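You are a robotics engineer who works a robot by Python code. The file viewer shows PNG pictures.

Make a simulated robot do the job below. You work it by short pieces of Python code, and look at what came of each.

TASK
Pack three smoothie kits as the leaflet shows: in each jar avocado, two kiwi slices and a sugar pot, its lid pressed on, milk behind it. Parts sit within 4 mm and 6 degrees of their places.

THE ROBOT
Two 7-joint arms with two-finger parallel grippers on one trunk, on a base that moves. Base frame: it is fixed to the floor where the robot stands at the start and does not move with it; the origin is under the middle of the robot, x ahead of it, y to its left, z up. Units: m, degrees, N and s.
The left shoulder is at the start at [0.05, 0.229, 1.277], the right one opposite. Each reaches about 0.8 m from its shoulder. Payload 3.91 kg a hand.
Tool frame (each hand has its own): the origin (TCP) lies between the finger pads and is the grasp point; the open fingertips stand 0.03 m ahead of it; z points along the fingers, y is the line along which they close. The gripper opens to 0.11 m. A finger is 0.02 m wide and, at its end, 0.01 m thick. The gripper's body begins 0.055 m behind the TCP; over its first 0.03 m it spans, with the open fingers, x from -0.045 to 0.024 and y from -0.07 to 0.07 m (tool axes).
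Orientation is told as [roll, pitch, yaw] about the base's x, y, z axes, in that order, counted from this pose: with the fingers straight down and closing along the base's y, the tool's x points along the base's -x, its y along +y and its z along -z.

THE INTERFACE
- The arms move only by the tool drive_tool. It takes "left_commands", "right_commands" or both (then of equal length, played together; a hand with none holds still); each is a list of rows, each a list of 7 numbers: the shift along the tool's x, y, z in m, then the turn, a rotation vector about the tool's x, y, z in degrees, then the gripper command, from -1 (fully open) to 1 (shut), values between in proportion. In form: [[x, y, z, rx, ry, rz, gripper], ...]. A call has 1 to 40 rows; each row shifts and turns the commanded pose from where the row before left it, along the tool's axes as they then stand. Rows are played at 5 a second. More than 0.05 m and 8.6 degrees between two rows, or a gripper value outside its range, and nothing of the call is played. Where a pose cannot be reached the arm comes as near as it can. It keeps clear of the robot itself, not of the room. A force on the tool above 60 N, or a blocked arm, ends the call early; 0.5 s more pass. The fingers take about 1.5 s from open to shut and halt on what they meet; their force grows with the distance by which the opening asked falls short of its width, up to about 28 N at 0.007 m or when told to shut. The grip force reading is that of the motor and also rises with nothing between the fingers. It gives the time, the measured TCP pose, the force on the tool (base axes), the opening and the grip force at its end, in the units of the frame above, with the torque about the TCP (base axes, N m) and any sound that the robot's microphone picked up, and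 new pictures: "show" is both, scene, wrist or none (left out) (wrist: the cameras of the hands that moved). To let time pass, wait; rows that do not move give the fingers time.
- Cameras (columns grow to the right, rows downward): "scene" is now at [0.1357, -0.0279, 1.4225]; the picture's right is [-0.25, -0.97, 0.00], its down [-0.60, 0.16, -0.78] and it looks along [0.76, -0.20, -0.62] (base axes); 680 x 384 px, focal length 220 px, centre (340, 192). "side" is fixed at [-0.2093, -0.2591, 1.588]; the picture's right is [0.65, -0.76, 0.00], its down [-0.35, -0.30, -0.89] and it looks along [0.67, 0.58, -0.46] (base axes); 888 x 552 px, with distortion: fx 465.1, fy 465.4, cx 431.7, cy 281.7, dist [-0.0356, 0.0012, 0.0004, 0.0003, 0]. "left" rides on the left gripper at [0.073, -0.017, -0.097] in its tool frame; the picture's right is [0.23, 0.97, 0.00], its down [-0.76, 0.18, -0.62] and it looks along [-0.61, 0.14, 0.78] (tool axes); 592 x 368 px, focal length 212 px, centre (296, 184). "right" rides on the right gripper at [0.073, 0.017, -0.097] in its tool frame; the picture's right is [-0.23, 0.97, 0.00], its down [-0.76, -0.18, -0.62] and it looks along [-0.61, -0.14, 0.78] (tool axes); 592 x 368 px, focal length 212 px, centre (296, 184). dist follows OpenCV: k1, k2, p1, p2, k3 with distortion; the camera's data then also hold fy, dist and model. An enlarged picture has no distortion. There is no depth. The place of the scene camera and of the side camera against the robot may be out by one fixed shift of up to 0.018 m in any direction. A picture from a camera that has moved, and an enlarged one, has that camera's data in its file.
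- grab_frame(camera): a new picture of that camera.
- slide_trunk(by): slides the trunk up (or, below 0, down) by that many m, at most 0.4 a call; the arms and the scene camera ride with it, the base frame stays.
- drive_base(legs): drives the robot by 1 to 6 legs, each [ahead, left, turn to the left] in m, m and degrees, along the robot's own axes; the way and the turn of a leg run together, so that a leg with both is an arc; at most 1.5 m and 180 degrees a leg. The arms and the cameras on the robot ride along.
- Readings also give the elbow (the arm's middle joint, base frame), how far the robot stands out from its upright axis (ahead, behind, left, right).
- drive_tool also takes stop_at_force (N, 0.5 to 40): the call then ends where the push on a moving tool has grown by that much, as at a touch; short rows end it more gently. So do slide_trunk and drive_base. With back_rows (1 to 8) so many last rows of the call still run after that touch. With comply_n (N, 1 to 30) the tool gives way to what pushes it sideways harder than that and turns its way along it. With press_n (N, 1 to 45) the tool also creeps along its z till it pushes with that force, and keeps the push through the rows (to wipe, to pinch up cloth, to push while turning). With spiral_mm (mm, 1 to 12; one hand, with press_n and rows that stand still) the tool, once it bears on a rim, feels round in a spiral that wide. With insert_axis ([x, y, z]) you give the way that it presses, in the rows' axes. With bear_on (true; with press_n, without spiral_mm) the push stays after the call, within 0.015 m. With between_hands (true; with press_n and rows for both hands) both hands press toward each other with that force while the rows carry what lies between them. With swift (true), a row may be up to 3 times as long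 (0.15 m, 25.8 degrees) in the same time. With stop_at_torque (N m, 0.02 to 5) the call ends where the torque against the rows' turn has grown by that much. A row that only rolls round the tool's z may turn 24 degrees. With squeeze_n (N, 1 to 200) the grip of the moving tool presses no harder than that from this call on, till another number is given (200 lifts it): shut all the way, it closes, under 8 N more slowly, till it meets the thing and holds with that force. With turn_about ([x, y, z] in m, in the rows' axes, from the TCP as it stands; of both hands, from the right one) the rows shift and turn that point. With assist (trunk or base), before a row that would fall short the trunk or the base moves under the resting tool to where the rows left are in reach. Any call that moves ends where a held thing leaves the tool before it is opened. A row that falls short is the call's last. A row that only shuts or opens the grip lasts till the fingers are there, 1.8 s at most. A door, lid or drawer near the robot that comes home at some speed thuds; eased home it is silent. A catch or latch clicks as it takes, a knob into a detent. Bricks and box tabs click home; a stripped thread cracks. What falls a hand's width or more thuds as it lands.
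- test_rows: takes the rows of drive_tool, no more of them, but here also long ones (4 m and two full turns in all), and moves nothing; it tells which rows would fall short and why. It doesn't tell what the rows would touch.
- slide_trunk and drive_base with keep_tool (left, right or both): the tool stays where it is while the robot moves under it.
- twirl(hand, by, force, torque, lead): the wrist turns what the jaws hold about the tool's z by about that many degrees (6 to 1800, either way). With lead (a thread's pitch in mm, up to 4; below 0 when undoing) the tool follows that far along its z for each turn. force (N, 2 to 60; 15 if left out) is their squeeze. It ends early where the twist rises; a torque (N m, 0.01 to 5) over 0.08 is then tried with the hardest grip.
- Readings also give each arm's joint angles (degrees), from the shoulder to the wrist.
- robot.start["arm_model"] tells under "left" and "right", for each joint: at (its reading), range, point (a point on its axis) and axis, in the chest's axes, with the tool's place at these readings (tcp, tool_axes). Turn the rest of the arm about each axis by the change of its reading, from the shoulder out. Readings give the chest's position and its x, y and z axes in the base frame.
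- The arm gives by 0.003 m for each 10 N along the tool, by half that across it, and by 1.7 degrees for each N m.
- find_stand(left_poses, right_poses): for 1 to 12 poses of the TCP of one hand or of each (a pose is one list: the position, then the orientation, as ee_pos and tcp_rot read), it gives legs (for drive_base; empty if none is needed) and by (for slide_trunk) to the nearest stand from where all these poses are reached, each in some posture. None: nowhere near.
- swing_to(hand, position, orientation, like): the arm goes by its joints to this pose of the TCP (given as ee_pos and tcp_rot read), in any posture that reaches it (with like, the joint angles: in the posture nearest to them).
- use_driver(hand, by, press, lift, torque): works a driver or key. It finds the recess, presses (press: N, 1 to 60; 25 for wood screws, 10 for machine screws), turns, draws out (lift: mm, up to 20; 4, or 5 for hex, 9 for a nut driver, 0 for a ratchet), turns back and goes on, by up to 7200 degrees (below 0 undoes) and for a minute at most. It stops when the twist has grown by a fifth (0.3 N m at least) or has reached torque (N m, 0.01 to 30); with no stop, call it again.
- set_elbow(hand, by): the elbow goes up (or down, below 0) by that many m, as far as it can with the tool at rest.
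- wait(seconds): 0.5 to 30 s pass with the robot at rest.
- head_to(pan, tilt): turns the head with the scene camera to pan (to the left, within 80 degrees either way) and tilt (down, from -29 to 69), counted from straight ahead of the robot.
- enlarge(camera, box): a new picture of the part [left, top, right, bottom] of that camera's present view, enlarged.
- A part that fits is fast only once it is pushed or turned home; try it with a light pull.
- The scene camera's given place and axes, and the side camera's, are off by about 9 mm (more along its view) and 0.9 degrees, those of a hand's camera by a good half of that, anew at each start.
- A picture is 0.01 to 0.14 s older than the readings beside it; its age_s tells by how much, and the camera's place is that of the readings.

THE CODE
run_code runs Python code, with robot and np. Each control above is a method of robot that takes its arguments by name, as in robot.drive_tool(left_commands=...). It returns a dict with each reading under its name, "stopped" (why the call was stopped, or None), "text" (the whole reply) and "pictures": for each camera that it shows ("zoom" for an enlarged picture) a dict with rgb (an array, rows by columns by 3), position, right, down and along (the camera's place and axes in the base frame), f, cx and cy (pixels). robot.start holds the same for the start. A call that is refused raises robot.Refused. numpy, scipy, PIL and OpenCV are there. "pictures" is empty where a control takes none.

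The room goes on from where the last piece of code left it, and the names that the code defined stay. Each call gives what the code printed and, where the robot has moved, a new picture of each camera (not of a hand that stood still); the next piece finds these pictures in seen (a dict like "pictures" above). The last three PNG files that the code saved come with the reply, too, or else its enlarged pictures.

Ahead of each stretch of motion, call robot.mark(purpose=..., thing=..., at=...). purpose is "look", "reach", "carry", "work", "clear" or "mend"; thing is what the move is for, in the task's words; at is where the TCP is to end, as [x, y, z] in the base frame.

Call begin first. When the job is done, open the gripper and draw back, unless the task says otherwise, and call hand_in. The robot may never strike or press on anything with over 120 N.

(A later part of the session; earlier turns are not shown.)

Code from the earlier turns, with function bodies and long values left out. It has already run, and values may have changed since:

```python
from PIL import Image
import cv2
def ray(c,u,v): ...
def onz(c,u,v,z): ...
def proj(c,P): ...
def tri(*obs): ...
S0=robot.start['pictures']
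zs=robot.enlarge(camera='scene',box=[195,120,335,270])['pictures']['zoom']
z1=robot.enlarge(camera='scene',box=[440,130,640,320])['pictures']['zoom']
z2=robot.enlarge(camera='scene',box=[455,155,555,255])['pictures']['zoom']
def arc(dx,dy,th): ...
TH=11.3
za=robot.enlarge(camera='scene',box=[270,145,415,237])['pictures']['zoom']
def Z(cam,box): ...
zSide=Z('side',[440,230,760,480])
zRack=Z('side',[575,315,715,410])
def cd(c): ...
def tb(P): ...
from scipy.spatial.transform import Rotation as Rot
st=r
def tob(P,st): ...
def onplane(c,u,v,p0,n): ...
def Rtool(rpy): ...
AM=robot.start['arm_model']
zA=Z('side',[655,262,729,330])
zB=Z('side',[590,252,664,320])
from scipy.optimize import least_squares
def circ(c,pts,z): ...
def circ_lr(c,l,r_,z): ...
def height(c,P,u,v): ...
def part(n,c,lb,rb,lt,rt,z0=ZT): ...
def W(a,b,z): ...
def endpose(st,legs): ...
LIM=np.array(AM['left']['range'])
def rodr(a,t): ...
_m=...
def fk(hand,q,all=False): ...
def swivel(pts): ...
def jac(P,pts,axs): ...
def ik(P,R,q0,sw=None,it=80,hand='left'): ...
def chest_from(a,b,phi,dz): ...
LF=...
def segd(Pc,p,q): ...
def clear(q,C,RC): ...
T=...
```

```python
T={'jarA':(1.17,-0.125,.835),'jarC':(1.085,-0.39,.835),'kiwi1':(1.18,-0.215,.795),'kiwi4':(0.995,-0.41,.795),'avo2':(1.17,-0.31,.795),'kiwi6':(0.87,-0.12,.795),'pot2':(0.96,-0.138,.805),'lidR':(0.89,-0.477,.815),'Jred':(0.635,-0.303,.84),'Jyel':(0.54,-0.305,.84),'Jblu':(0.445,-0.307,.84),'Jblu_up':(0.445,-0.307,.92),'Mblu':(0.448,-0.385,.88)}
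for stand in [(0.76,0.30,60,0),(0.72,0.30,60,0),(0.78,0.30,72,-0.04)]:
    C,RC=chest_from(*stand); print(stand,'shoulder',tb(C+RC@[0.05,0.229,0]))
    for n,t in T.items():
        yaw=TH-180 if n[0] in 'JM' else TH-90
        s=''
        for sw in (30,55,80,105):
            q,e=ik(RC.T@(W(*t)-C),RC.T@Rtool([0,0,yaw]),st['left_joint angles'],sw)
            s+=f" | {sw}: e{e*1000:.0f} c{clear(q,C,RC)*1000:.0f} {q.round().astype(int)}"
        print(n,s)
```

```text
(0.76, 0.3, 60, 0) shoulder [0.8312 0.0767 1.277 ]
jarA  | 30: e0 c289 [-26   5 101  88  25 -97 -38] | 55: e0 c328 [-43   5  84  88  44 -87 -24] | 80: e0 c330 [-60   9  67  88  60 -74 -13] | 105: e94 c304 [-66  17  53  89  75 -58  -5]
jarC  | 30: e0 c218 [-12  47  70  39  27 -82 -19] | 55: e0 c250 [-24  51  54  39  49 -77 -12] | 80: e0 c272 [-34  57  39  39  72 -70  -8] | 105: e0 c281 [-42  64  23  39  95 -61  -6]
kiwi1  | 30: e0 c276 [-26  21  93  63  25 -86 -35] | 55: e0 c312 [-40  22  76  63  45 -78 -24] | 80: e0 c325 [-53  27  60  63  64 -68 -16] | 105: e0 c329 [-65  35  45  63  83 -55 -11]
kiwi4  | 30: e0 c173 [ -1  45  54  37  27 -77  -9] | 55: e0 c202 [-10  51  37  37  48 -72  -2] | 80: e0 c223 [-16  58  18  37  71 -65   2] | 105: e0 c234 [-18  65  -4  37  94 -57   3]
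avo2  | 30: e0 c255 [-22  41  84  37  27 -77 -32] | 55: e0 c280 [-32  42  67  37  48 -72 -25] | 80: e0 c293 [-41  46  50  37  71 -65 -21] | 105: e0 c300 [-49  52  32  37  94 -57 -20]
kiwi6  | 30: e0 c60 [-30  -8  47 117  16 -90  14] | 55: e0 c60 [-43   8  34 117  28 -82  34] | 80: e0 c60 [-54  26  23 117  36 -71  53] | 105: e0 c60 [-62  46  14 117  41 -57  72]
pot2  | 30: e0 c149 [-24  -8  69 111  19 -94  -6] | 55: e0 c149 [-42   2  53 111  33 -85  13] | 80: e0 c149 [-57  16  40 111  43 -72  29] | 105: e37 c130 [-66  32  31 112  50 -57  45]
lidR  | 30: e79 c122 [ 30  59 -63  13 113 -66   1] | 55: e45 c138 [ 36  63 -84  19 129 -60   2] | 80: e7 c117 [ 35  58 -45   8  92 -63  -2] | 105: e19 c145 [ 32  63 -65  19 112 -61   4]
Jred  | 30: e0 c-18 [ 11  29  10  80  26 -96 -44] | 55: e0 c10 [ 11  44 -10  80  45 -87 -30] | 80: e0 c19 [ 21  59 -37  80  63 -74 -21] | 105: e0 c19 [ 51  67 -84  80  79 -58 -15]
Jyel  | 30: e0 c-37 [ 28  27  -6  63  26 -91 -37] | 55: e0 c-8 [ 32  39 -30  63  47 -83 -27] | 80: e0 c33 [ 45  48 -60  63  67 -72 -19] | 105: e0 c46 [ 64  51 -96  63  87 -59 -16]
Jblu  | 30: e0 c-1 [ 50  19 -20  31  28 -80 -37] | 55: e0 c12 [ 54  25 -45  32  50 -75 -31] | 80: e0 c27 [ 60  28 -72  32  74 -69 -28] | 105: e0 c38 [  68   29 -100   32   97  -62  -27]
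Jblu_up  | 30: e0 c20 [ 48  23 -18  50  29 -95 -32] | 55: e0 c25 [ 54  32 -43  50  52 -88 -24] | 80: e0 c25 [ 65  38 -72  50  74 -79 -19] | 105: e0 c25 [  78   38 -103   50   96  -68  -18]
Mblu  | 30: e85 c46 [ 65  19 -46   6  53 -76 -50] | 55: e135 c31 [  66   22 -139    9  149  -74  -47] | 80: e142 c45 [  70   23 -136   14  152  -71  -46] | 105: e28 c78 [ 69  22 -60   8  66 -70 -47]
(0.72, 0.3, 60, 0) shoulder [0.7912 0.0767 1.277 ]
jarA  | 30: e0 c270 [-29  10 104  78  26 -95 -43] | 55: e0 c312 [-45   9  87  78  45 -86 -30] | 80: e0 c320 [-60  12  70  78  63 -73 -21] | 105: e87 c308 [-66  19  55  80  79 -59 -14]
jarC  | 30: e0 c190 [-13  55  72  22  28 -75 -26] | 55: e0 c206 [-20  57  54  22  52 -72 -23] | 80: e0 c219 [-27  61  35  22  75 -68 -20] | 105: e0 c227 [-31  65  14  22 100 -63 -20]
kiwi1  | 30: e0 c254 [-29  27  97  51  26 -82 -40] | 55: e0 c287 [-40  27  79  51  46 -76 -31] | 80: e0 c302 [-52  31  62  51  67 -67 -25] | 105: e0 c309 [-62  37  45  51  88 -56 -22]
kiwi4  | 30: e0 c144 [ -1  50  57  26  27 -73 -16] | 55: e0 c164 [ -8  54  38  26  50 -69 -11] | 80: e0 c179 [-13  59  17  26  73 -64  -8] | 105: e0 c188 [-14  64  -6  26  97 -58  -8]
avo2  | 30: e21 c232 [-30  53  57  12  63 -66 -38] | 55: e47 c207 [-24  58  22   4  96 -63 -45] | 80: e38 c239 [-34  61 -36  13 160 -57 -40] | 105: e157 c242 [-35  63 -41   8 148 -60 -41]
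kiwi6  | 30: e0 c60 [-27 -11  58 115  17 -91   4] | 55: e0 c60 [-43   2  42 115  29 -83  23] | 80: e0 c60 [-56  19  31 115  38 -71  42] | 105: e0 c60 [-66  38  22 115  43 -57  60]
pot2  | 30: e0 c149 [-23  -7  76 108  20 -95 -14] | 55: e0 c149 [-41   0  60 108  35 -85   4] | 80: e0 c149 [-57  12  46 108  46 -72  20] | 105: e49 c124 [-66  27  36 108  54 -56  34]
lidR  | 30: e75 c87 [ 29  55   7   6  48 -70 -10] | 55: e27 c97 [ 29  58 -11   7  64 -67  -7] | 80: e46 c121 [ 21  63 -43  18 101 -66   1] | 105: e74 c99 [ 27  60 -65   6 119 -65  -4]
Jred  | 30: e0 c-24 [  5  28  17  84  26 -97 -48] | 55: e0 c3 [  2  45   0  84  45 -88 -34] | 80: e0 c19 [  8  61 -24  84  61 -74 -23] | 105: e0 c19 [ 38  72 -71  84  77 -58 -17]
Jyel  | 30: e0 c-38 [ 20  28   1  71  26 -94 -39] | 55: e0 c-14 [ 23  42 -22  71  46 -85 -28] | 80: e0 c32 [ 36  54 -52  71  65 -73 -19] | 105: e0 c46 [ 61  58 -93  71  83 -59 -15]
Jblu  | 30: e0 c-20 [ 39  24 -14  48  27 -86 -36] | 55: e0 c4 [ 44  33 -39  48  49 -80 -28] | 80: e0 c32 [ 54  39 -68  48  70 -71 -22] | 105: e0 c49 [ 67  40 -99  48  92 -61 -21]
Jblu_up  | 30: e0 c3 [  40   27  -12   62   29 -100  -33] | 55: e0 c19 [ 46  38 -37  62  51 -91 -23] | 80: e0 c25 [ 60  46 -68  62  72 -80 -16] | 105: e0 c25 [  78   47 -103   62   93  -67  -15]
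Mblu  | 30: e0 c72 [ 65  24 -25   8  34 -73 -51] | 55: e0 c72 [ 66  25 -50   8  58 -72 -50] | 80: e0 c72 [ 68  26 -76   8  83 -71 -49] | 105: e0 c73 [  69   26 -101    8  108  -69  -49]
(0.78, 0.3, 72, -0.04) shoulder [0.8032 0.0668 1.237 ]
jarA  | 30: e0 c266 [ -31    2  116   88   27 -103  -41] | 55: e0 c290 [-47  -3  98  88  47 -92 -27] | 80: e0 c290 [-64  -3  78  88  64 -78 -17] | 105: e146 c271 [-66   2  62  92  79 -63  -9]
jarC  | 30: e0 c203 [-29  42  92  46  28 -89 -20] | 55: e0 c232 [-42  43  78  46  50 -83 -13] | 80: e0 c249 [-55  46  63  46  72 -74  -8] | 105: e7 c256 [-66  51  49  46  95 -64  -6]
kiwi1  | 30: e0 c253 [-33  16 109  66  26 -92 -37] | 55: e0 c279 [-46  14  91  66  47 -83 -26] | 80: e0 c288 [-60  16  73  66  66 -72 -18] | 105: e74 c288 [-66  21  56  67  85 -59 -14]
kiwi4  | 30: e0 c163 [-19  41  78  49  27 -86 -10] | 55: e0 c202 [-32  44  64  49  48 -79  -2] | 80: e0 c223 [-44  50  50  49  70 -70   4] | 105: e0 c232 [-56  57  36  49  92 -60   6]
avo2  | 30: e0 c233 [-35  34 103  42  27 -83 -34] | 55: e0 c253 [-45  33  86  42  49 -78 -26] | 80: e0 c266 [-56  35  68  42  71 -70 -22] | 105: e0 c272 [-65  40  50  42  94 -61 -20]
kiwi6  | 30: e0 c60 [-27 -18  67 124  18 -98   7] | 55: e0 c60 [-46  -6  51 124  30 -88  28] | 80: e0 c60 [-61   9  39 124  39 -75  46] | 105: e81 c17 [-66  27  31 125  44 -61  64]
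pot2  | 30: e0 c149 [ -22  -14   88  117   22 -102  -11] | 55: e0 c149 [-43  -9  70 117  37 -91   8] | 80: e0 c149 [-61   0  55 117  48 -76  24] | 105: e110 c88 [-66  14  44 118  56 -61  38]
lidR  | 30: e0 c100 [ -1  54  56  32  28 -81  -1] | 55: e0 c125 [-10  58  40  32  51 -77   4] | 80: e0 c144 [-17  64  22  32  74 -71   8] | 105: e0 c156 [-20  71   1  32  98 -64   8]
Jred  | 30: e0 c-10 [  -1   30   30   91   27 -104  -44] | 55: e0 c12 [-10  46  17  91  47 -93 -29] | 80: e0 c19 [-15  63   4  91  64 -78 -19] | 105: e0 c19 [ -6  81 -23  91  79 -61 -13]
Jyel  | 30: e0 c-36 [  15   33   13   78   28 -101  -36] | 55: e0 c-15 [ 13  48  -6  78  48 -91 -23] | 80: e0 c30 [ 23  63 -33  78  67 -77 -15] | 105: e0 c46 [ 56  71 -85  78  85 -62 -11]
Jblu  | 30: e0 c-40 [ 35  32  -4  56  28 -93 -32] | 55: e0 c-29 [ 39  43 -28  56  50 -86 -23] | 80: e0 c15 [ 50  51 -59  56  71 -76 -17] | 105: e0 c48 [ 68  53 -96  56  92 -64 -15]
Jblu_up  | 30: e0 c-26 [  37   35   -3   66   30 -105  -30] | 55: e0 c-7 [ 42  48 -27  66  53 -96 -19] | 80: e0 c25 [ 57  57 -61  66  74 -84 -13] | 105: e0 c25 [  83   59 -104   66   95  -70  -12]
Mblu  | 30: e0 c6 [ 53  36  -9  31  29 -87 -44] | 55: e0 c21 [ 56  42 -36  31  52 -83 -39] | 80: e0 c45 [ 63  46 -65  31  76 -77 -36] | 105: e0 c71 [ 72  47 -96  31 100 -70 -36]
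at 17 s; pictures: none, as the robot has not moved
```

```python
LOG=[]
def upd(r_):
    global st
    st=r_; LOG.append({k:v for k,v in r_.items() if k not in('pictures','text')}); return r_
def pose(): return np.array(st['left_ee_pos'],float),Rtool(st['left_tcp_rot'])
def chest(): return np.array(st['chest position']),np.array(st['chest axes']).T
def gcmd(w): return float(np.clip(1-w/0.055,-1,1))
def brief(r_=None):
    r_=r_ or st; q=r_['left_joint angles']; C,RC=chest()
    print('t',r_['time_s'],'stop',r_['stopped'],'tcp',tb(r_['left_ee_pos']),'rot',r_['left_tcp_rot'],'F',r_['left_wrist_force'],'T',r_['left_torque'],'w',r_['left_grip_width'],'gf',r_['left_finger_force'])
    print('   q',q,'sw %.0f'%swivel(fk('left',q,True)[2]),'clear %.3f'%clear(q,C,RC),'chest',tb(C),r_['robot x, y, heading'][2])
    known=('time_s','left_','right_','trunk travel','robot x','stands out','chest','head pan','at ')
    for l in r_['text'].split('\n'):
        if not l.startswith(known): print('   >>',l)
def rows_from(poses,grips):
    p,R=pose(); rows=[]
    for (P,Rn),g in zip(poses,grips):
        rows.append([*map(float,R.T@(P-p)),*map(float,np.degrees(Rot.from_matrix(R.T@Rn).as_rotvec())),float(g)]); p,R=P,Rn
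    return rows
def blend(wps,rad):
    # wps: rows of [x,y,z,yaw]; corners rounded by quadratic beziers
    wps=[np.array(w,float) for w in wps]; out=[wps[0]]
    for i in range(1,len(wps)-1):
        a,b,c=wps[i-1:i+2]; la=np.linalg.norm((a-b)[:3]); lc=np.linalg.norm((c-b)[:3]); rr=rad[i-1] if hasattr(rad,'__len__') else rad
        fa=min(rr/max(la,1e-6),0.5 if i>1 else 0.9); fc=min(rr/max(lc,1e-6),0.5 if i<len(wps)-2 else 0.9)
        p0=b+(a-b)*fa; p2=b+(c-b)*fc
        for t in np.linspace(0,1,12): out.append((1-t)**2*p0+2*t*(1-t)*b+t*t*p2)
    out.append(wps[-1]); return np.array(out)
def plan(wps,v=0.04,rad=0.04,acc=0.012,vend=0.004,wyaw=7.0):
    p,R=pose(); y0=st['left_tcp_rot'][2]
    y0+=360*round((wps[0][3]-y0)/360)
    B=blend([[*p,y0]]+list(wps),rad)
    d=np.diff(B,axis=0); ds=np.maximum(np.linalg.norm(d[:,:3],axis=1),np.abs(d[:,3])*v/wyaw)+1e-9
    s=np.r_[0,np.cumsum(ds)]; L=s[-1]
    for n in range(1,200):
        steps=np.array([min(v,acc*(i+1),vend+acc*0.6*(n-1-i)) for i in range(n)])
        if steps.sum()>=L: break
    ss=np.cumsum(steps)*L/steps.sum()
    Q=np.stack([np.interp(ss,s,B[:,k]) for k in range(4)],1)
    return [(x[:3],Rtool([0,0,x[3]])) for x in Q]
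GR=[-1.0]
def go(wps,w=None,show='none',extra=0,test=True,v=0.04,rad=0.04,acc=0.012,vend=0.004,**kw):
    ps=plan(wps,v,rad,acc,vend); ps+= [ps[-1]]*extra
    g=GR[0] if w is None else gcmd(w)
    rows=rows_from(ps,[g]*len(ps))
    if test:
        t=robot.test_rows(left_commands=rows)['text']
        if t!='every row is in reach': print('TEST:',t); return None
    GR[0]=g
    r_=upd(robot.drive_tool(left_commands=rows,show=show,**kw)); print(len(rows),'rows'); brief(r_); return r_
def rob(x,y,z):
    C,RC=chest(); P=C+RC@[x,y,0]; P[2]=z; return P
hd=st['robot x, y, heading'][2]
wps=[[*rob(0.05+0.41*np.cos(np.radians(az)),0.229+0.41*np.sin(np.radians(az)),0.96+0.04*(az+5)/100),hd+45*(az+5)/100] for az in (15,35,55,75,95)]
robot.mark(purpose='reach',thing='jar',at=list(map(float,W(1.10,-0.245,0.842))))
q0=st['left_joint angles']
r=go(wps,w=0.085,rad=0.1)
```

```text
22 rows
t 21.5 stop None tcp [1.1427 0.5931 0.9962] rot [0.0, 0.0, -34.6] F [-1.0, -0.4, 0.0] T [-0.02, 0.03, 0.01] w 0.0849 gf 0.2
   q [44.7, 133.3, -105.6, 100.8, 122.9, -40.0, -8.0] sw 147 clear 0.720 chest [0.505  0.6157 1.2738] -79.6
   >> left joints allow a turn about the tool's z of: [170.0, -210.0]
at 22 s; pictures: scene, left, side
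```

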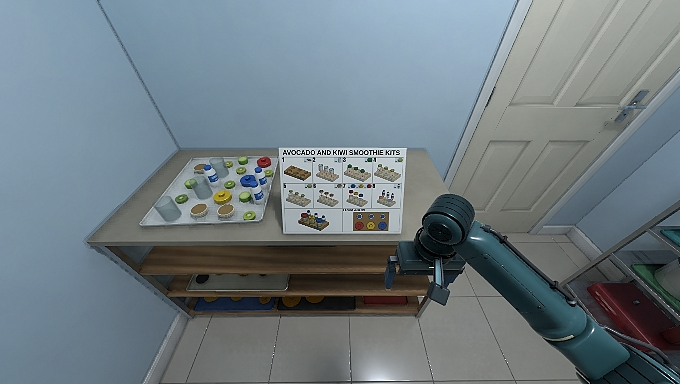

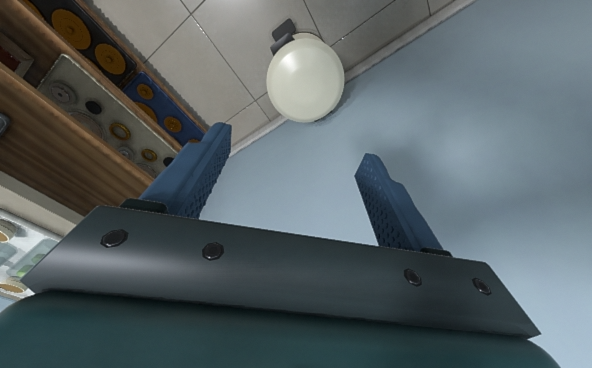

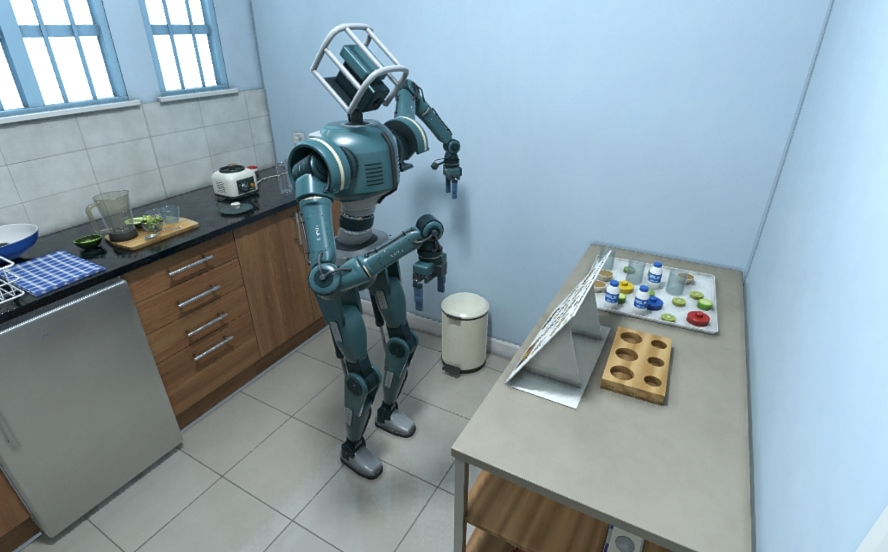

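```python
ST3=st
zT3=Z('scene',[135,148,280,230])
zT3a=Z('scene',[175,150,280,209])
zT3b=Z('scene',[140,170,265,230])
zH3=Z('side',[400,130,510,215])
import pickle
def simulate(ps,q,C,RC,k=0.0,qrest=None,sub=4,wt=None):
    q=np.array(q,float); out=[]; p0,R0=fk('left',q); wt=np.ones(7) if wt is None else np.array(wt,float)
    for P,R in ps:
        P=RC.T@(P-C); R=RC.T@R; rv=Rot.from_matrix(R@R0.T).as_rotvec()
        for j in range(1,sub+1):
            Pt=p0+(P-p0)*j/sub; Rt=Rot.from_rotvec(rv*j/sub).as_matrix()@R0
            for it in range(3):
                p,r_,pts,axs=fk('left',q,True); e=np.r_[Pt-p,0.3*Rot.from_matrix(Rt@r_.T).as_rotvec()]
                J=jac(p,pts,axs); J[3:]*=0.3; Jp=(J/wt).T@np.linalg.inv((J/wt)@J.T+1e-5*np.eye(6)); dq=np.degrees(Jp@e)
                if it==0 and k: dq+=(np.eye(7)-Jp@J)@(k/sub*(qrest-q))
                q=np.clip(q+dq,LIM[:,0],LIM[:,1])
        p0,R0=P,R; out.append(q.copy())
    return np.array(out)
now=st; st=[l for l in [r] ][0]
st=dict(now); st['left_ee_pos']=[1.0181,0.5094,0.9608]; st['left_tcp_rot']=[0,0,-79.5]
ps=plan(wps,rad=0.1); st=now
C,RC=chest(); print(st['left_joint angles'], st['left_elbow'], C+RC@fk('left',st['left_joint angles'],True)[2][3], C+RC@fk('left',st['left_joint angles'])[0], st['left_ee_pos'], wps[-1])
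for k in (0,0.02,0.1,0.5):
    for nm,qr in (('q0',np.array(q0)),('mid',LIM.mean(1))):
        Q=simulate(ps,q0,C,RC,k,qr); print(k,nm,Q[-1].round(1),round(swivel(fk('left',Q[-1],True)[2])))
```

```text
[44.7, 133.3, -105.6, 100.8, 122.9, -40.0, -8.0] [1.1874, 1.0942, 1.4102] [1.18750738 1.09493184 1.4111185 ] [1.37475767 1.0203093  0.9982622 ] [1.3743, 1.0205, 0.9962] [np.float64(1.3737329820715187), np.float64(1.0201425500725871), np.float64(1.0), -34.599999999999994]
0 q0 [  46.   133.9 -105.6  101.1  121.5  -40.9   -7.1] 145
0 mid [  46.   133.9 -105.6  101.1  121.5  -40.9   -7.1] 145
0.02 q0 [  52.1  135.1 -106.1  101.1  115.5  -45.    -3.9] 139
0.02 mid [  46.6  134.  -105.6  101.1  120.8  -41.4   -6.7] 145
0.1 q0 [  66.7  138.3 -106.7  101.1  103.3  -55.7    1. ] 125
0.1 mid [  54.6  135.7 -106.3  101.1  113.2  -46.7   -2.8] 137
0.5 q0 [  78.6  141.  -106.3  101.1   94.7  -65.4    2.8] 112
0.5 mid [  65.8  138.1 -106.7  101.1  104.   -55.     0.8] 126
at 22 s; pictures: 078_zoom.png, 079_zoom.png, 080_zoom.png
```

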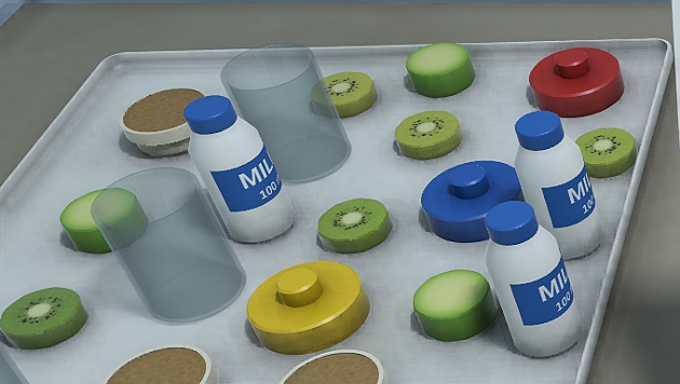

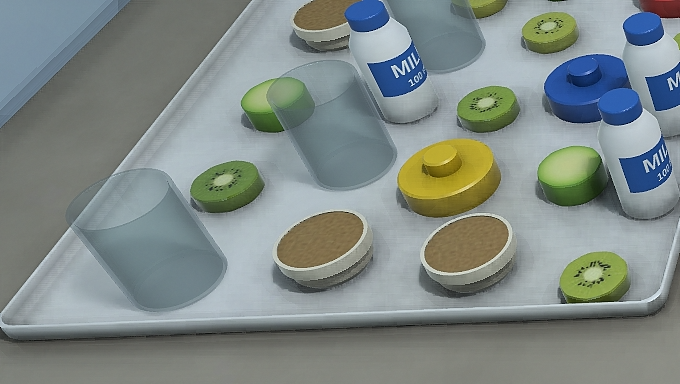

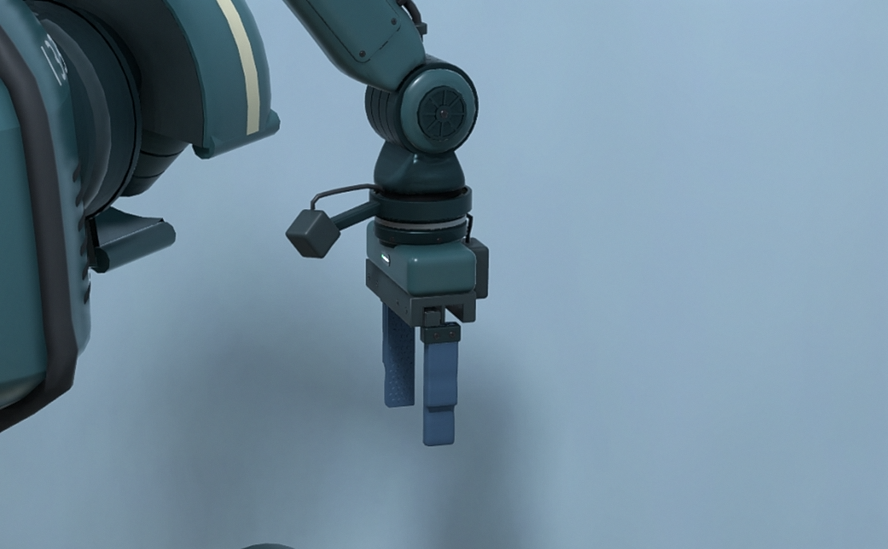

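```python
def drive_to(a,b,phi,**kw):
    x,y,h=st['robot x, y, heading']; d=W(a,b,0)[:2]-[x,y]; c,s=np.cos(np.radians(h)),np.sin(np.radians(h))
    leg=arc(c*d[0]+s*d[1],-s*d[0]+c*d[1],float(TH-90-phi-h)); leg=[float(v) for v in leg]; print(leg)
    r_=upd(robot.drive_base(legs=[leg],**kw)); brief(r_); return r_
robot.mark(purpose='reach',thing='jar',at=list(map(float,W(1.10,-0.245,0.842))))
r=drive_to(0.76,0.312,60)
print(r['stands out'])
```

```text
[0.13895742947425527, 0.3892473483812877, -59.099999999999994]
t 25.6 stop None tcp [ 1.0618 -0.2438  0.9982] rot [0.2, 0.2, -93.8] F [-0.4, -0.2, -0.1] T [0.0, -0.01, 0.01] w 0.0849 gf 0.2
   q [44.6, 133.2, -105.6, 100.9, 122.8, -39.9, -7.9] sw 147 clear 0.255 chest [0.7559 0.3148 1.2744] -138.4
[0.429, 0.295, 0.694, 0.445]
at 26 s; pictures: scene, right, left, side
```

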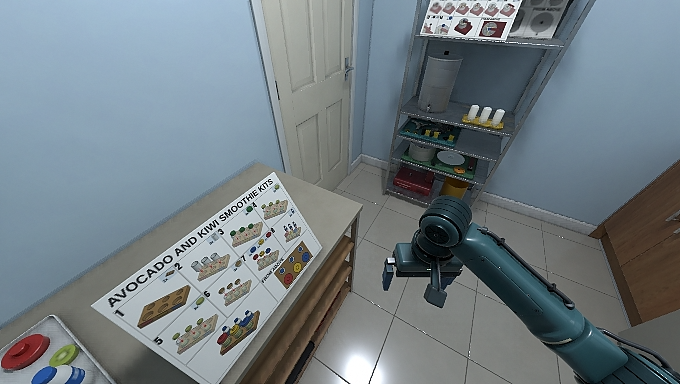

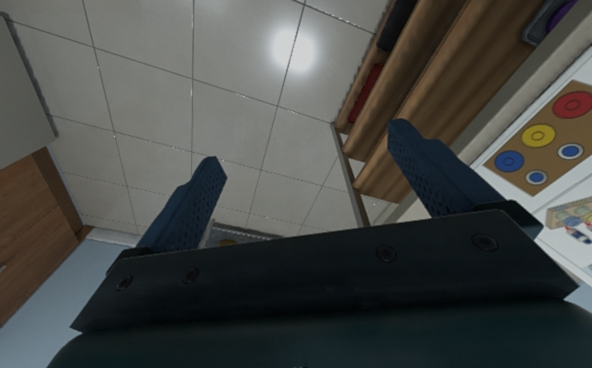

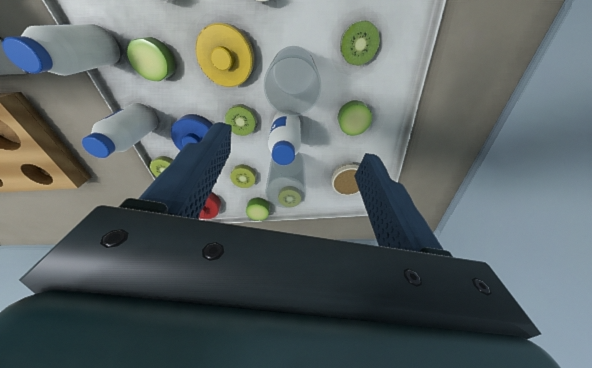

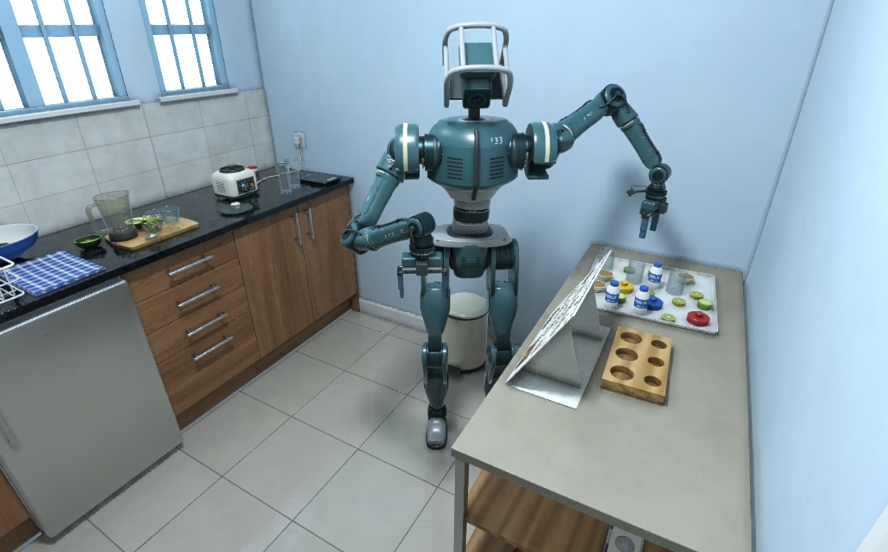

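```python
ST4=st
zL4=Z('left',[130,10,410,230])
zH4=Z('side',[610,185,700,245])
zR4=Z('side',[375,245,465,305])
zL4f=Z('left',[180,105,400,240])
zLw4=Z('left',[0,0,260,230])
def show(*ims):
    for i,im in enumerate(ims): Image.fromarray(im).save(f'v{len(LOG)}_{np.random.randint(1e6)}.png')
show(zL4['rgb'],zH4['rgb'],zR4['rgb'])
```

```text
at 26 s; pictures: v2_636257.png, v2_787848.png, v2_454725.png
```

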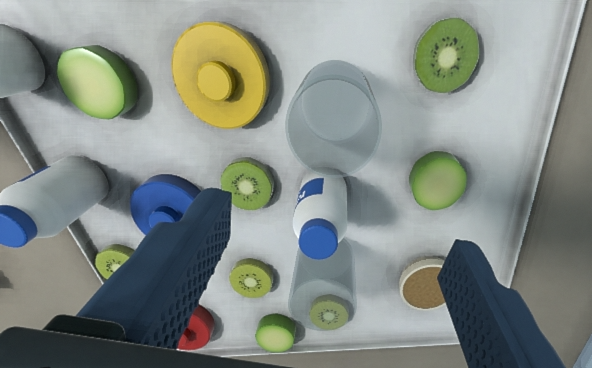

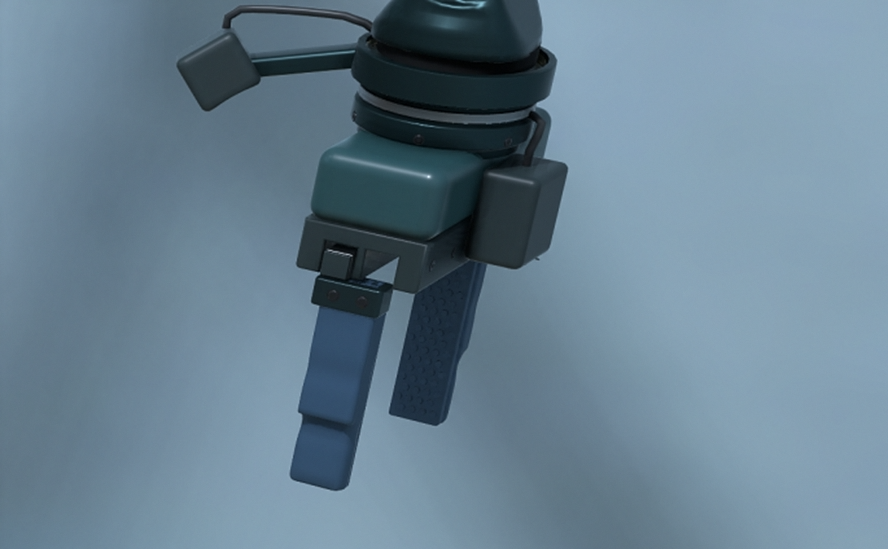

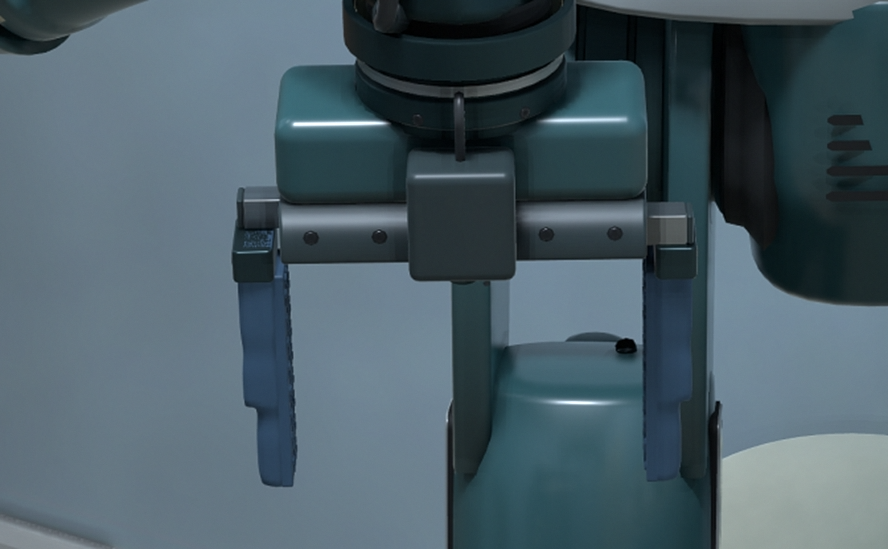

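```python
from scipy import ndimage as ndi
CAL={'side':np.zeros(6),'scene':np.zeros(6),'left':np.zeros(6)}
def cor(c,kind,x=None):
    x=CAL[kind] if x is None else x
    M=np.array([c['right'],c['down'],c['along']],float).T
    U,_,Vt=np.linalg.svd(M); M=U@Vt
    M2=M@Rot.from_rotvec(x[:3]).as_matrix(); d=dict(c)
    d['position']=np.array(c['position'])+M@x[3:6]; d['right'],d['down'],d['along']=M2.T; return d
def tcp_cam(c):
    # TCP pose implied by a left-camera picture's nominal pose
    M=np.array([c['right'],c['down'],c['along']],float).T; U,_,Vt=np.linalg.svd(M); M=U@Vt
    R=M@MOUNT.T; return np.array(c['position'])-R@np.array([0.073,-0.017,-0.097]),R
c=S0['left']; M=np.array([c['right'],c['down'],c['along']]).T; print(np.diag([-1,1,-1])@M)
al=np.array([-0.6067,0.1403,0.7825]); al/=np.linalg.norm(al); rt=np.cross(al,[0,0,1.]); rt/=np.linalg.norm(rt); dn=np.cross(al,rt)
MOUNT=np.array([rt,dn,al]).T; print(MOUNT)
for c,s_ in ((S0['left'],robot.start),(zL4,ST4),(ST4['pictures'].get('left',zL4),ST4),(seen['left'],ST4)):
    p,R=tcp_cam(c); C=np.array(s_['chest position']); RC=np.array(s_['chest axes']).T
    print(p.round(4),s_['left_ee_pos'],(C+RC@fk('left',s_['left_joint angles'])[0]).round(4),Rot.from_matrix(R@np.diag([-1,1,-1])).as_euler('xyz',degrees=True).round(2),s_['left_tcp_rot'])
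def core(c,u,v,rad):
    im=ndi.gaussian_filter(c['rgb'].astype(float),(1,1,0))
    for it in range(3):
        Y,X=np.mgrid[0:im.shape[0],0:im.shape[1]]; m=(X-u)**2+(Y-v)**2<rad**2
        B=im[...,2]; hi=np.percentile(B[m],97); lo=np.percentile(B[m],35); wgt=np.clip((B-(lo+0.35*(hi-lo)))/(0.3*(hi-lo)),0,1)*m
        lab,n=ndi.label(wgt>0); l=lab[int(round(v)),int(round(u))]; wgt=wgt*(lab==l)
        u,v=(X*wgt).sum()/wgt.sum(),(Y*wgt).sum()/wgt.sum()
    return u+0.5,v+0.5
PO=[]  # kind,cam,name or fixed point,u,v,sigma
for kind,c,L in [('side',zA,[('k3',249,441,22),('k4',338,311,22),('k5',483,258,22)]),('side',zB,[('k1',463,133,18)]),
    ('scene',zT3a,[('k1',38,311,17),('k2',350,219,16),('k3',602,146,14),('k4',425,127,14),('k5',341,88,12)]),('scene',zT3b,[('k6',593,274,15),('k1',227,180,13),('k2',486,103,12)]),
    ('left',zL4,[('k1',447,56,17),('k2',246,187,12),('k4',250,281,10),('k5',329,314,9)])]:
    for n,u,v,rad in L:
        uu,vv=core(c,u,v,rad); PO.append((kind,c,n,uu,vv,1.0)); print(n,kind,round(uu,1),round(vv,1))
```

```text
[[ 0.2269 -0.7619 -0.6067]
 [ 0.9739  0.1783  0.1403]
 [ 0.0013 -0.6227  0.7825]]
[[ 0.22530516 -0.76235188 -0.60667718]
 [ 0.97428825  0.17629466  0.14029472]
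 [-0.         -0.62268757  0.78247057]]
[0.4517 0.1941 0.9592] [0.4513, 0.1955, 0.9603] [0.4518 0.1939 0.9594] [-0.07 -0.02  0.09] [0.0, 0.0, 0.0]
[1.4618 0.183  0.9975] [1.459, 0.184, 0.9982] [1.4607 0.184  0.9983] [ 5.000e-02  6.000e-02 -9.361e+01] [0.2, 0.2, -93.8]
[1.4618 0.183  0.9975] [1.459, 0.184, 0.9982] [1.4607 0.184  0.9983] [ 5.000e-02  6.000e-02 -9.361e+01] [0.2, 0.2, -93.8]
[1.4618 0.183  0.9975] [1.459, 0.184, 0.9982] [1.4607 0.184  0.9983] [ 5.000e-02  6.000e-02 -9.361e+01] [0.2, 0.2, -93.8]
k3 side 250.1 440.9
k4 side 338.5 309.1
k5 side 483.6 256.8
k1 side 461.6 133.2
k1 scene 39.2 310.3
k2 scene 351.9 218.2
k3 scene 602.8 145.1
k4 scene 426.1 127.4
k5 scene 341.1 87.4
k6 scene 593.0 274.0
k1 scene 223.3 180.0
k2 scene 486.0 102.6
k1 left 447.5 57.5
k2 left 246.0 187.5
k4 left 250.3 282.3
k5 left 329.0 316.5
at 26 s; pictures: none, as the robot has not moved
```

```python
al=np.array([-0.6065,0.1413,0.7824]); al/=np.linalg.norm(al); rt=np.cross(al,[0,0,1.]); rt/=np.linalg.norm(rt); dn=np.cross(al,rt)
MOUNT=np.array([rt,dn,al]).T
def bright(im,g=0.55): return (255*(im/255.)**g).astype(np.uint8)
zFa=Z('left',[175,112,275,174]); zFb=Z('left',[325,143,425,205])
show(bright(zFa['rgb']),bright(zFb['rgb']))
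p,R=tcp_cam(zFa); w=0.085
for c,sy in ((zFa,-1),(zFb,1)):
    print([proj(c,p+R@[sx*0.01,sy*yy,0.03]).round(1) for sx in (1,-1) for yy in (w/2,w/2+0.01)])
```

```text
[array([349.2,  92.6]), array([252.9,  72.2]), array([340.6, 251.5]), array([252.4, 234.3])]
[array([204.1,  66.5]), array([283.6,  83.4]), array([139.2, 201.2]), array([213.2, 215.6])]
at 26 s; pictures: v2_818621.png, v2_924327.png
```

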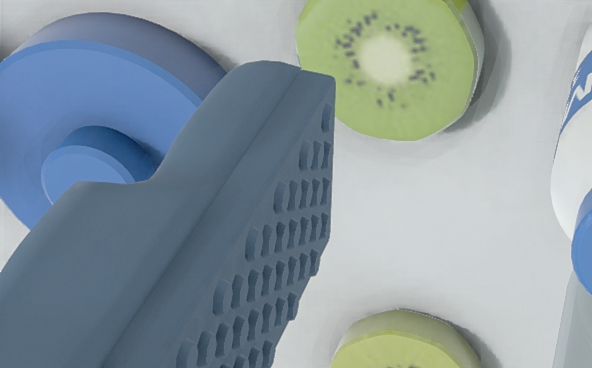

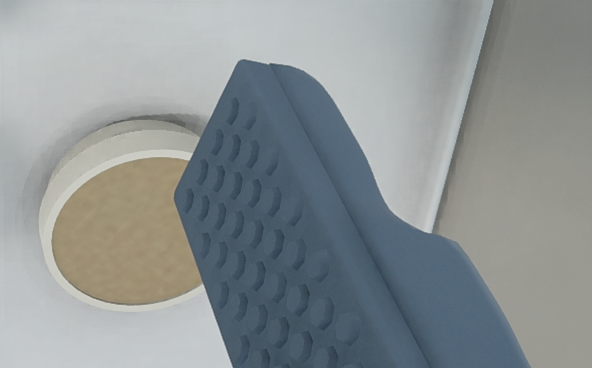

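```python
# finger observations: kind,cam,tcp p,R,width,(sx,sy,outer),u,v,sigma
FO=[]
p,R=tcp_cam(zFa)
FO+=[('left',zFa,p,R,0.085,(1,-1,0),336,76,2),('left',zFa,p,R,0.085,(-1,-1,0),329,238,2),('left',zFb,p,R,0.085,(1,1,0),241,58,2),('left',zFb,p,R,0.085,(-1,1,0),173,198,2)]
FO+=[('side',zH4,p,R,0.085,(1,1,0),389,414,2),('side',zH4,p,R,0.085,(-1,1,0),440,426,2),('side',zH4,p,R,0.085,(1,-1,1),289,480,3),('side',zH4,p,R,0.085,(-1,-1,1),343,492,3)]
def fkpose(s_,hand):
    C=np.array(s_['chest position']); RC=np.array(s_['chest axes']).T; P,R=fk(hand,s_[hand+'_joint angles'])
    return (C+RC@P+np.array(s_[hand+'_ee_pos']))/2,RC@R
p,R=fkpose(ST3,'left'); FO+=[('side',zH3,p,R,0.085,(1,1,0),388,408,4),('side',zH3,p,R,0.085,(-1,1,0),414,405,4),('side',zH3,p,R,0.085,(1,-1,1),426,446,4),('side',zH3,p,R,0.085,(-1,-1,1),455,444,4)]
p,R=fkpose(ST4,'right'); FO+=[('side',zR4,p,R,0.11,(-1,-1,0),291,487,7),('side',zR4,p,R,0.11,(-1,1,0),646,481,7)]
for kind,c,L in [('side',zA,[('knobR',505,411),('knobB',129,286),('cap3',162,11),('cap2',52,203),('avo3',551,323)]),('side',zB,[('knobY',426,240),('knobB',660,367),('cap1',343,240),('cap2',584,284),('cap3',698,91),('pot1',269,172)]),
   ('scene',zT3a,[('knobR',571,57),('knobB',467,176),('knobY',296,280),('cap1',511,216),('cap2',538,125),('cap3',208,109),('avo3',438,60)]),('scene',zT3b,[('pot1',320,240),('knobY',440,154)]),
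   ('left',zL4,[('knobY',213,81),('cap3',318,241),('avo3',275,337)])]:
    for n,u,v in L: PO.append((kind,c,n,u,v,2.0))
PO+=[('scene',zs,'rackFL',334,160,2),('scene',zs,'rackFR',413,140,2),('scene',zs,'rackNL',376,257,2),('scene',zs,'rackNR',471,226,2),
     ('scene',z1,'rackFR',467,220,2),('scene',z1,'rackNL',351,289,2),('scene',z1,'rackNR',486,348,2),
     ('side',zRack,'rackFL',285,65,1.5),('side',zRack,'rackFR',596,138,1.5),('side',zRack,'rackNR',556,465,1.5),('side',zRack,'rackNL',190,361,1.5),
     ('scene',zs,'knobR',417,88,1.5),('scene',zs,'cap3',322,41,1.5),('scene',z2,'cap3',538,62,2),('scene',z2,'k4',594,182,2),('scene',z2,'k5',649,167,2),('scene',z2,'k3',570,237,2),
     ('scene',zs,'leafTF',257,43,2),('scene',zs,'leafTN',293,196,2),('side',zSide,'leafTF',460,45,2),('side',zSide,'leafTN',380,186,2),('scene',za,'leafTF',75,15,2),('scene',za,'leafTN',607,15,2),('scene',z2,'leafTF',469,25,3),('scene',z2,'leafTN',418,296,3)]
CO=[]  # circle edge observations: kind,cam,name,pts,sigma
FE={}; CI={}; FP=np.zeros(3)
def ba(verbose=True,fixcal=False):
    global FP
    names=sorted({o[2] for o in PO}); cn=sorted({o[2] for o in CO})
    for n in names:
        if n not in FE:
            ob=[(cor(o[1],o[0]),o[3],o[4]) for o in PO if o[2]==n]; FE[n]=tri(*ob)[0] if len(ob)>1 else onz(*ob[0],0.773)
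    x0=np.r_[CAL['side'],CAL['scene'],CAL['left'],FP,np.concatenate([FE[n] for n in names]),np.concatenate([CI[n] for n in cn]) if cn else []]
    pri=np.r_[[0.012]*3,[0.012]*3,[0.012]*3,[0.012]*3,[0.007]*3,[0.004]*3,0.0015,0.0004,0.0005]
    def res(x,parts=False):
        cal={'side':x[:6],'scene':x[6:12],'left':x[12:18]}; fp=x[18:21]; cache={}
        def cc(c,k):
            if id(c) not in cache: cache[id(c)]=cor(c,k,cal[k])
            return cache[id(c)]
        fe={n:x[21+3*i:24+3*i] for i,n in enumerate(names)}; o0=21+3*len(names); ci={n:x[o0+4*i:o0+4*i+4] for i,n in enumerate(cn)}
        r1=[(proj(cc(c,k),fe[n])-[u,v])/s for k,c,n,u,v,s in PO]
        r2=[(proj(cc(c,k),p+R@[sx*(0.01+fp[1]),sy*(w/2+fp[0]*(1-o_)+0.01*o_),0.03+fp[2]])-[u,v])/s for k,c,p,R,w,(sx,sy,o_),u,v,s in FO]
        r3=[]
        for k,c,n,pts,s in CO:
            r3.append(circ_res(cc(c,k),ci[n],pts)/s)
        kz=[fe[n][2] for n in names if n[0]=='k' and n[1].isdigit()]
        r4=[(np.array(kz)-np.mean(kz))/0.0004]
        for grp in GROUPS:
            zz=[fe[n][2] if n in fe else ci[n][2] for n in grp if n in fe or n in ci]
            if len(zz)>1: r4.append((np.array(zz)-np.mean(zz))/0.0003)
        if parts: return r1,r2,r3,fe,ci
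        return np.concatenate(r1+r2+r3+r4+[x[:21]/pri])
    s=least_squares(res,x0,loss='soft_l1',x_scale=0.001)
    x=s.x; CAL['side'],CAL['scene'],CAL['left'],FP=x[:6],x[6:12],x[12:18],x[18:21]
    r1,r2,r3,fe,ci=res(x,True); FE.update(fe); CI.update(ci)
    if verbose:
        for k in CAL: print(k,np.degrees(CAL[k][:3]).round(2),(CAL[k][3:]*1000).round(1))
        print('finger',FP*1000,'cost',s.cost)
        print('big:',[(o[0],o[2],(e*o[5]).round(1).tolist()) for o,e in zip(PO,r1) if np.abs(e).max()>2])
        print('fing:',[(o[0],(e*o[8]).round(1).tolist()) for o,e in zip(FO,r2)])
    return s
GROUPS=[['cap1','cap2','cap3'],['knobR','knobY','knobB'],['rackFL','rackFR','rackNL','rackNR'],['leafTF','leafTN']]
s=ba()
for n in FE: print(n,tb(FE[n]))
```

```text
side [-0.17 -0.51  0.47] [-3.5 -7.1 -5.6]
scene [ 0.05  0.04 -0.44] [  1.2 -12.7  21.6]
left [ 0.19 -0.1   0.07] [-1.2  0.8  5.5]
finger [ 1.18996396 -0.143677   -0.00359415] cost 20.482228359101285
big: []
fing: [('left', [0.3, -1.6]), ('left', [-0.1, 1.0]), ('left', [0.3, 1.2]), ('left', [-0.4, -0.4]), ('side', [0.3, 0.3]), ('side', [-1.5, 0.6]), ('side', [-0.6, 0.2]), ('side', [-4.3, 1.4]), ('side', [0.8, -2.0]), ('side', [1.3, -1.3]), ('side', [1.1, -0.2]), ('side', [-0.5, -0.6]), ('side', [-4.9, -8.2]), ('side', [-4.0, -6.6])]
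avo3 [ 0.9775 -0.4773  0.7937]
cap1 [ 0.8209 -0.1928  0.8724]
cap2 [ 0.8294 -0.2847  0.8723]
cap3 [ 1.0456 -0.3023  0.8723]
k1 [ 1.1415 -0.2032  0.7869]
k2 [ 0.9785 -0.2943  0.7868]
k3 [ 0.8279 -0.3764  0.7868]
k4 [ 0.9622 -0.3985  0.7868]
k5 [ 1.0435 -0.4503  0.7867]
k6 [ 0.8367 -0.1082  0.7868]
knobB [ 0.9029 -0.3177  0.8057]
knobR [ 0.8671 -0.4624  0.8057]
knobY [ 0.9762 -0.2106  0.8058]
leafTF [ 0.6944 -0.1794  1.0341]
leafTN [ 0.2743 -0.1796  1.0341]
pot1 [ 1.0322 -0.1323  0.7967]
rackFL [ 0.6604 -0.2447  0.8044]
rackFR [ 0.6663 -0.3971  0.8044]
rackNL [ 0.3825 -0.2529  0.8044]
rackNR [ 0.388  -0.4064  0.8044]
at 26 s; pictures: none, as the robot has not moved
```

```python
def cpts(ci,ang): return np.stack([ci[0]+ci[3]*np.cos(ang),ci[1]+ci[3]*np.sin(ang),np.full(len(ang),ci[2])],1)
def backz(c,pts,z):
    x=(pts[:,0]-c['cx'])/c['f']; y=(pts[:,1]-c['cy'])/c['f']
    d=np.array(c['along'])+x[:,None]*np.array(c['right'])+y[:,None]*np.array(c['down']); o=np.array(c['position'])
    return o+d*((z-o[2])/d[:,2])[:,None]
def circ_res(c,ci,pts):
    P=backz(c,pts,ci[2]); ang=np.arctan2(P[:,1]-ci[1],P[:,0]-ci[0])
    a=proj(c,cpts(ci,ang)); t=proj(c,cpts(ci,ang+0.01))-proj(c,cpts(ci,ang-0.01)); t/=np.linalg.norm(t,axis=1)[:,None]
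    d=pts-a; return d[:,0]*t[:,1]-d[:,1]*t[:,0]
def edges(c,ci,rng=4,half=None,n=48,thr=2.0,sm=0.8,pol=0,arc_=None):
    ang=np.linspace(0,2*np.pi,n,endpoint=False)
    toc=np.arctan2(c['position'][1]-ci[1],c['position'][0]-ci[0])
    if half=='near': ang=ang[np.cos(ang-toc)>0.15]
    if half=='far': ang=ang[np.cos(ang-toc)<-0.05]
    a=proj(c,cpts(ci,ang)); t=proj(c,cpts(ci,ang+0.01))-proj(c,cpts(ci,ang-0.01)); t/=np.linalg.norm(t,axis=1)[:,None]
    nr=np.stack([t[:,1],-t[:,0]],1); ce=proj(c,ci[:3]); nr*=np.sign(((a-ce)*nr).sum(1))[:,None]
    im=ndi.gaussian_filter(c['rgb'].astype(float),(sm,sm,0)); H,Wd=im.shape[:2]; s=np.arange(-rng-1,rng+1.01,0.25); out=[]
    for p,tt,nn in zip(a,t,nr):
        if not(rng+3<p[0]<Wd-rng-3 and rng+3<p[1]<H-rng-3): continue
        if arc_ is not None and not arc_(p): continue
        pr=0
        for o in (-1.5,0,1.5):
            q=p+o*tt+s[:,None]*nn-0.5; pr=pr+np.stack([ndi.map_coordinates(im[...,k],[q[:,1],q[:,0]],order=1) for k in range(3)],1)/3
        d=(pr[8:]-pr[:-8])/2; g=np.linalg.norm(d,axis=1) if pol==0 else pol*d.sum(1)/1.732
        i=g.argmax()
        if g[i]<thr or i==0 or i==len(g)-1: continue
        m=g>0.7*g[i]; lab,_=ndi.label(m); m=lab==lab[i]; wg=g[m]-0.7*g[i]; out.append(p+nn*((s[4:-4][m]*wg).sum()/wg.sum()))
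    return np.array(out).reshape(-1,2)
def fitc(c,ci,free=(0,1,3),rngs=(8,4,2.5),**kw):
    ci=np.array(ci,float); free=list(free)
    for rng in rngs:
        pts=edges(c,ci,rng,**kw)
        def f(x):
            k=ci.copy(); k[free]=x; return circ_res(c,k,pts)
        s=least_squares(f,ci[free],loss='cauchy',f_scale=0.7,x_scale=0.001); ci[free]=s.x
    e=f(s.x); return ci,pts[np.abs(e)<1.5],float(np.median(np.abs(e)))
def overlay(c,circles=(),pts=(),k=2,g=1.0,segs=()):
    im=cv2.resize(bright(c['rgb'],g),None,fx=k,fy=k,interpolation=cv2.INTER_CUBIC)
    for ci in circles:
        for q in proj(c,cpts(ci,np.linspace(0,2*np.pi,60))): cv2.circle(im,tuple(int(v) for v in np.clip(np.round(q*k-0.5),-9999,9999)),1,(255,0,0),-1)
    for P in pts:
        for q in P: cv2.circle(im,tuple(int(v) for v in np.round(q*k-0.5)),1,(0,255,255),-1)
    for a,b in segs:
        q=proj(c,np.array([a,b]))*k-0.5; cv2.line(im,tuple(int(v) for v in q[0].round()),tuple(int(v) for v in q[1].round()),(255,255,0),1)
    return im
zJ4=Z('left',[222,38,362,125]); c=cor(zJ4,'left')
ZT=0.7762
P=onz(cor(zL4,'left'),334,122,ZT+0.078); print(tb(P))
ci,pts,e=fitc(c,[*P,0.03],pol=1,thr=1); print(tb(ci[:3]),ci[3],len(pts),e)
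im=zJ4['rgb'].astype(float); im=np.clip((im-110)*2.6,0,255).astype(np.uint8)
show(cv2.resize(im,None,fx=2,fy=2,interpolation=cv2.INTER_CUBIC),overlay(c,[ci,[ci[0],ci[1],ZT,ci[3]]]),overlay(cor(zB,'side'),[ci,[ci[0],ci[1],ZT,ci[3]]],k=1))
```

```text
[ 1.06   -0.2281  0.8542]
[ 1.0599 -0.2294  0.8542] 0.030939646098756234 12 1.0486438321251765
at 26 s; pictures: v2_968347.png, v2_142655.png, v2_963255.png
```

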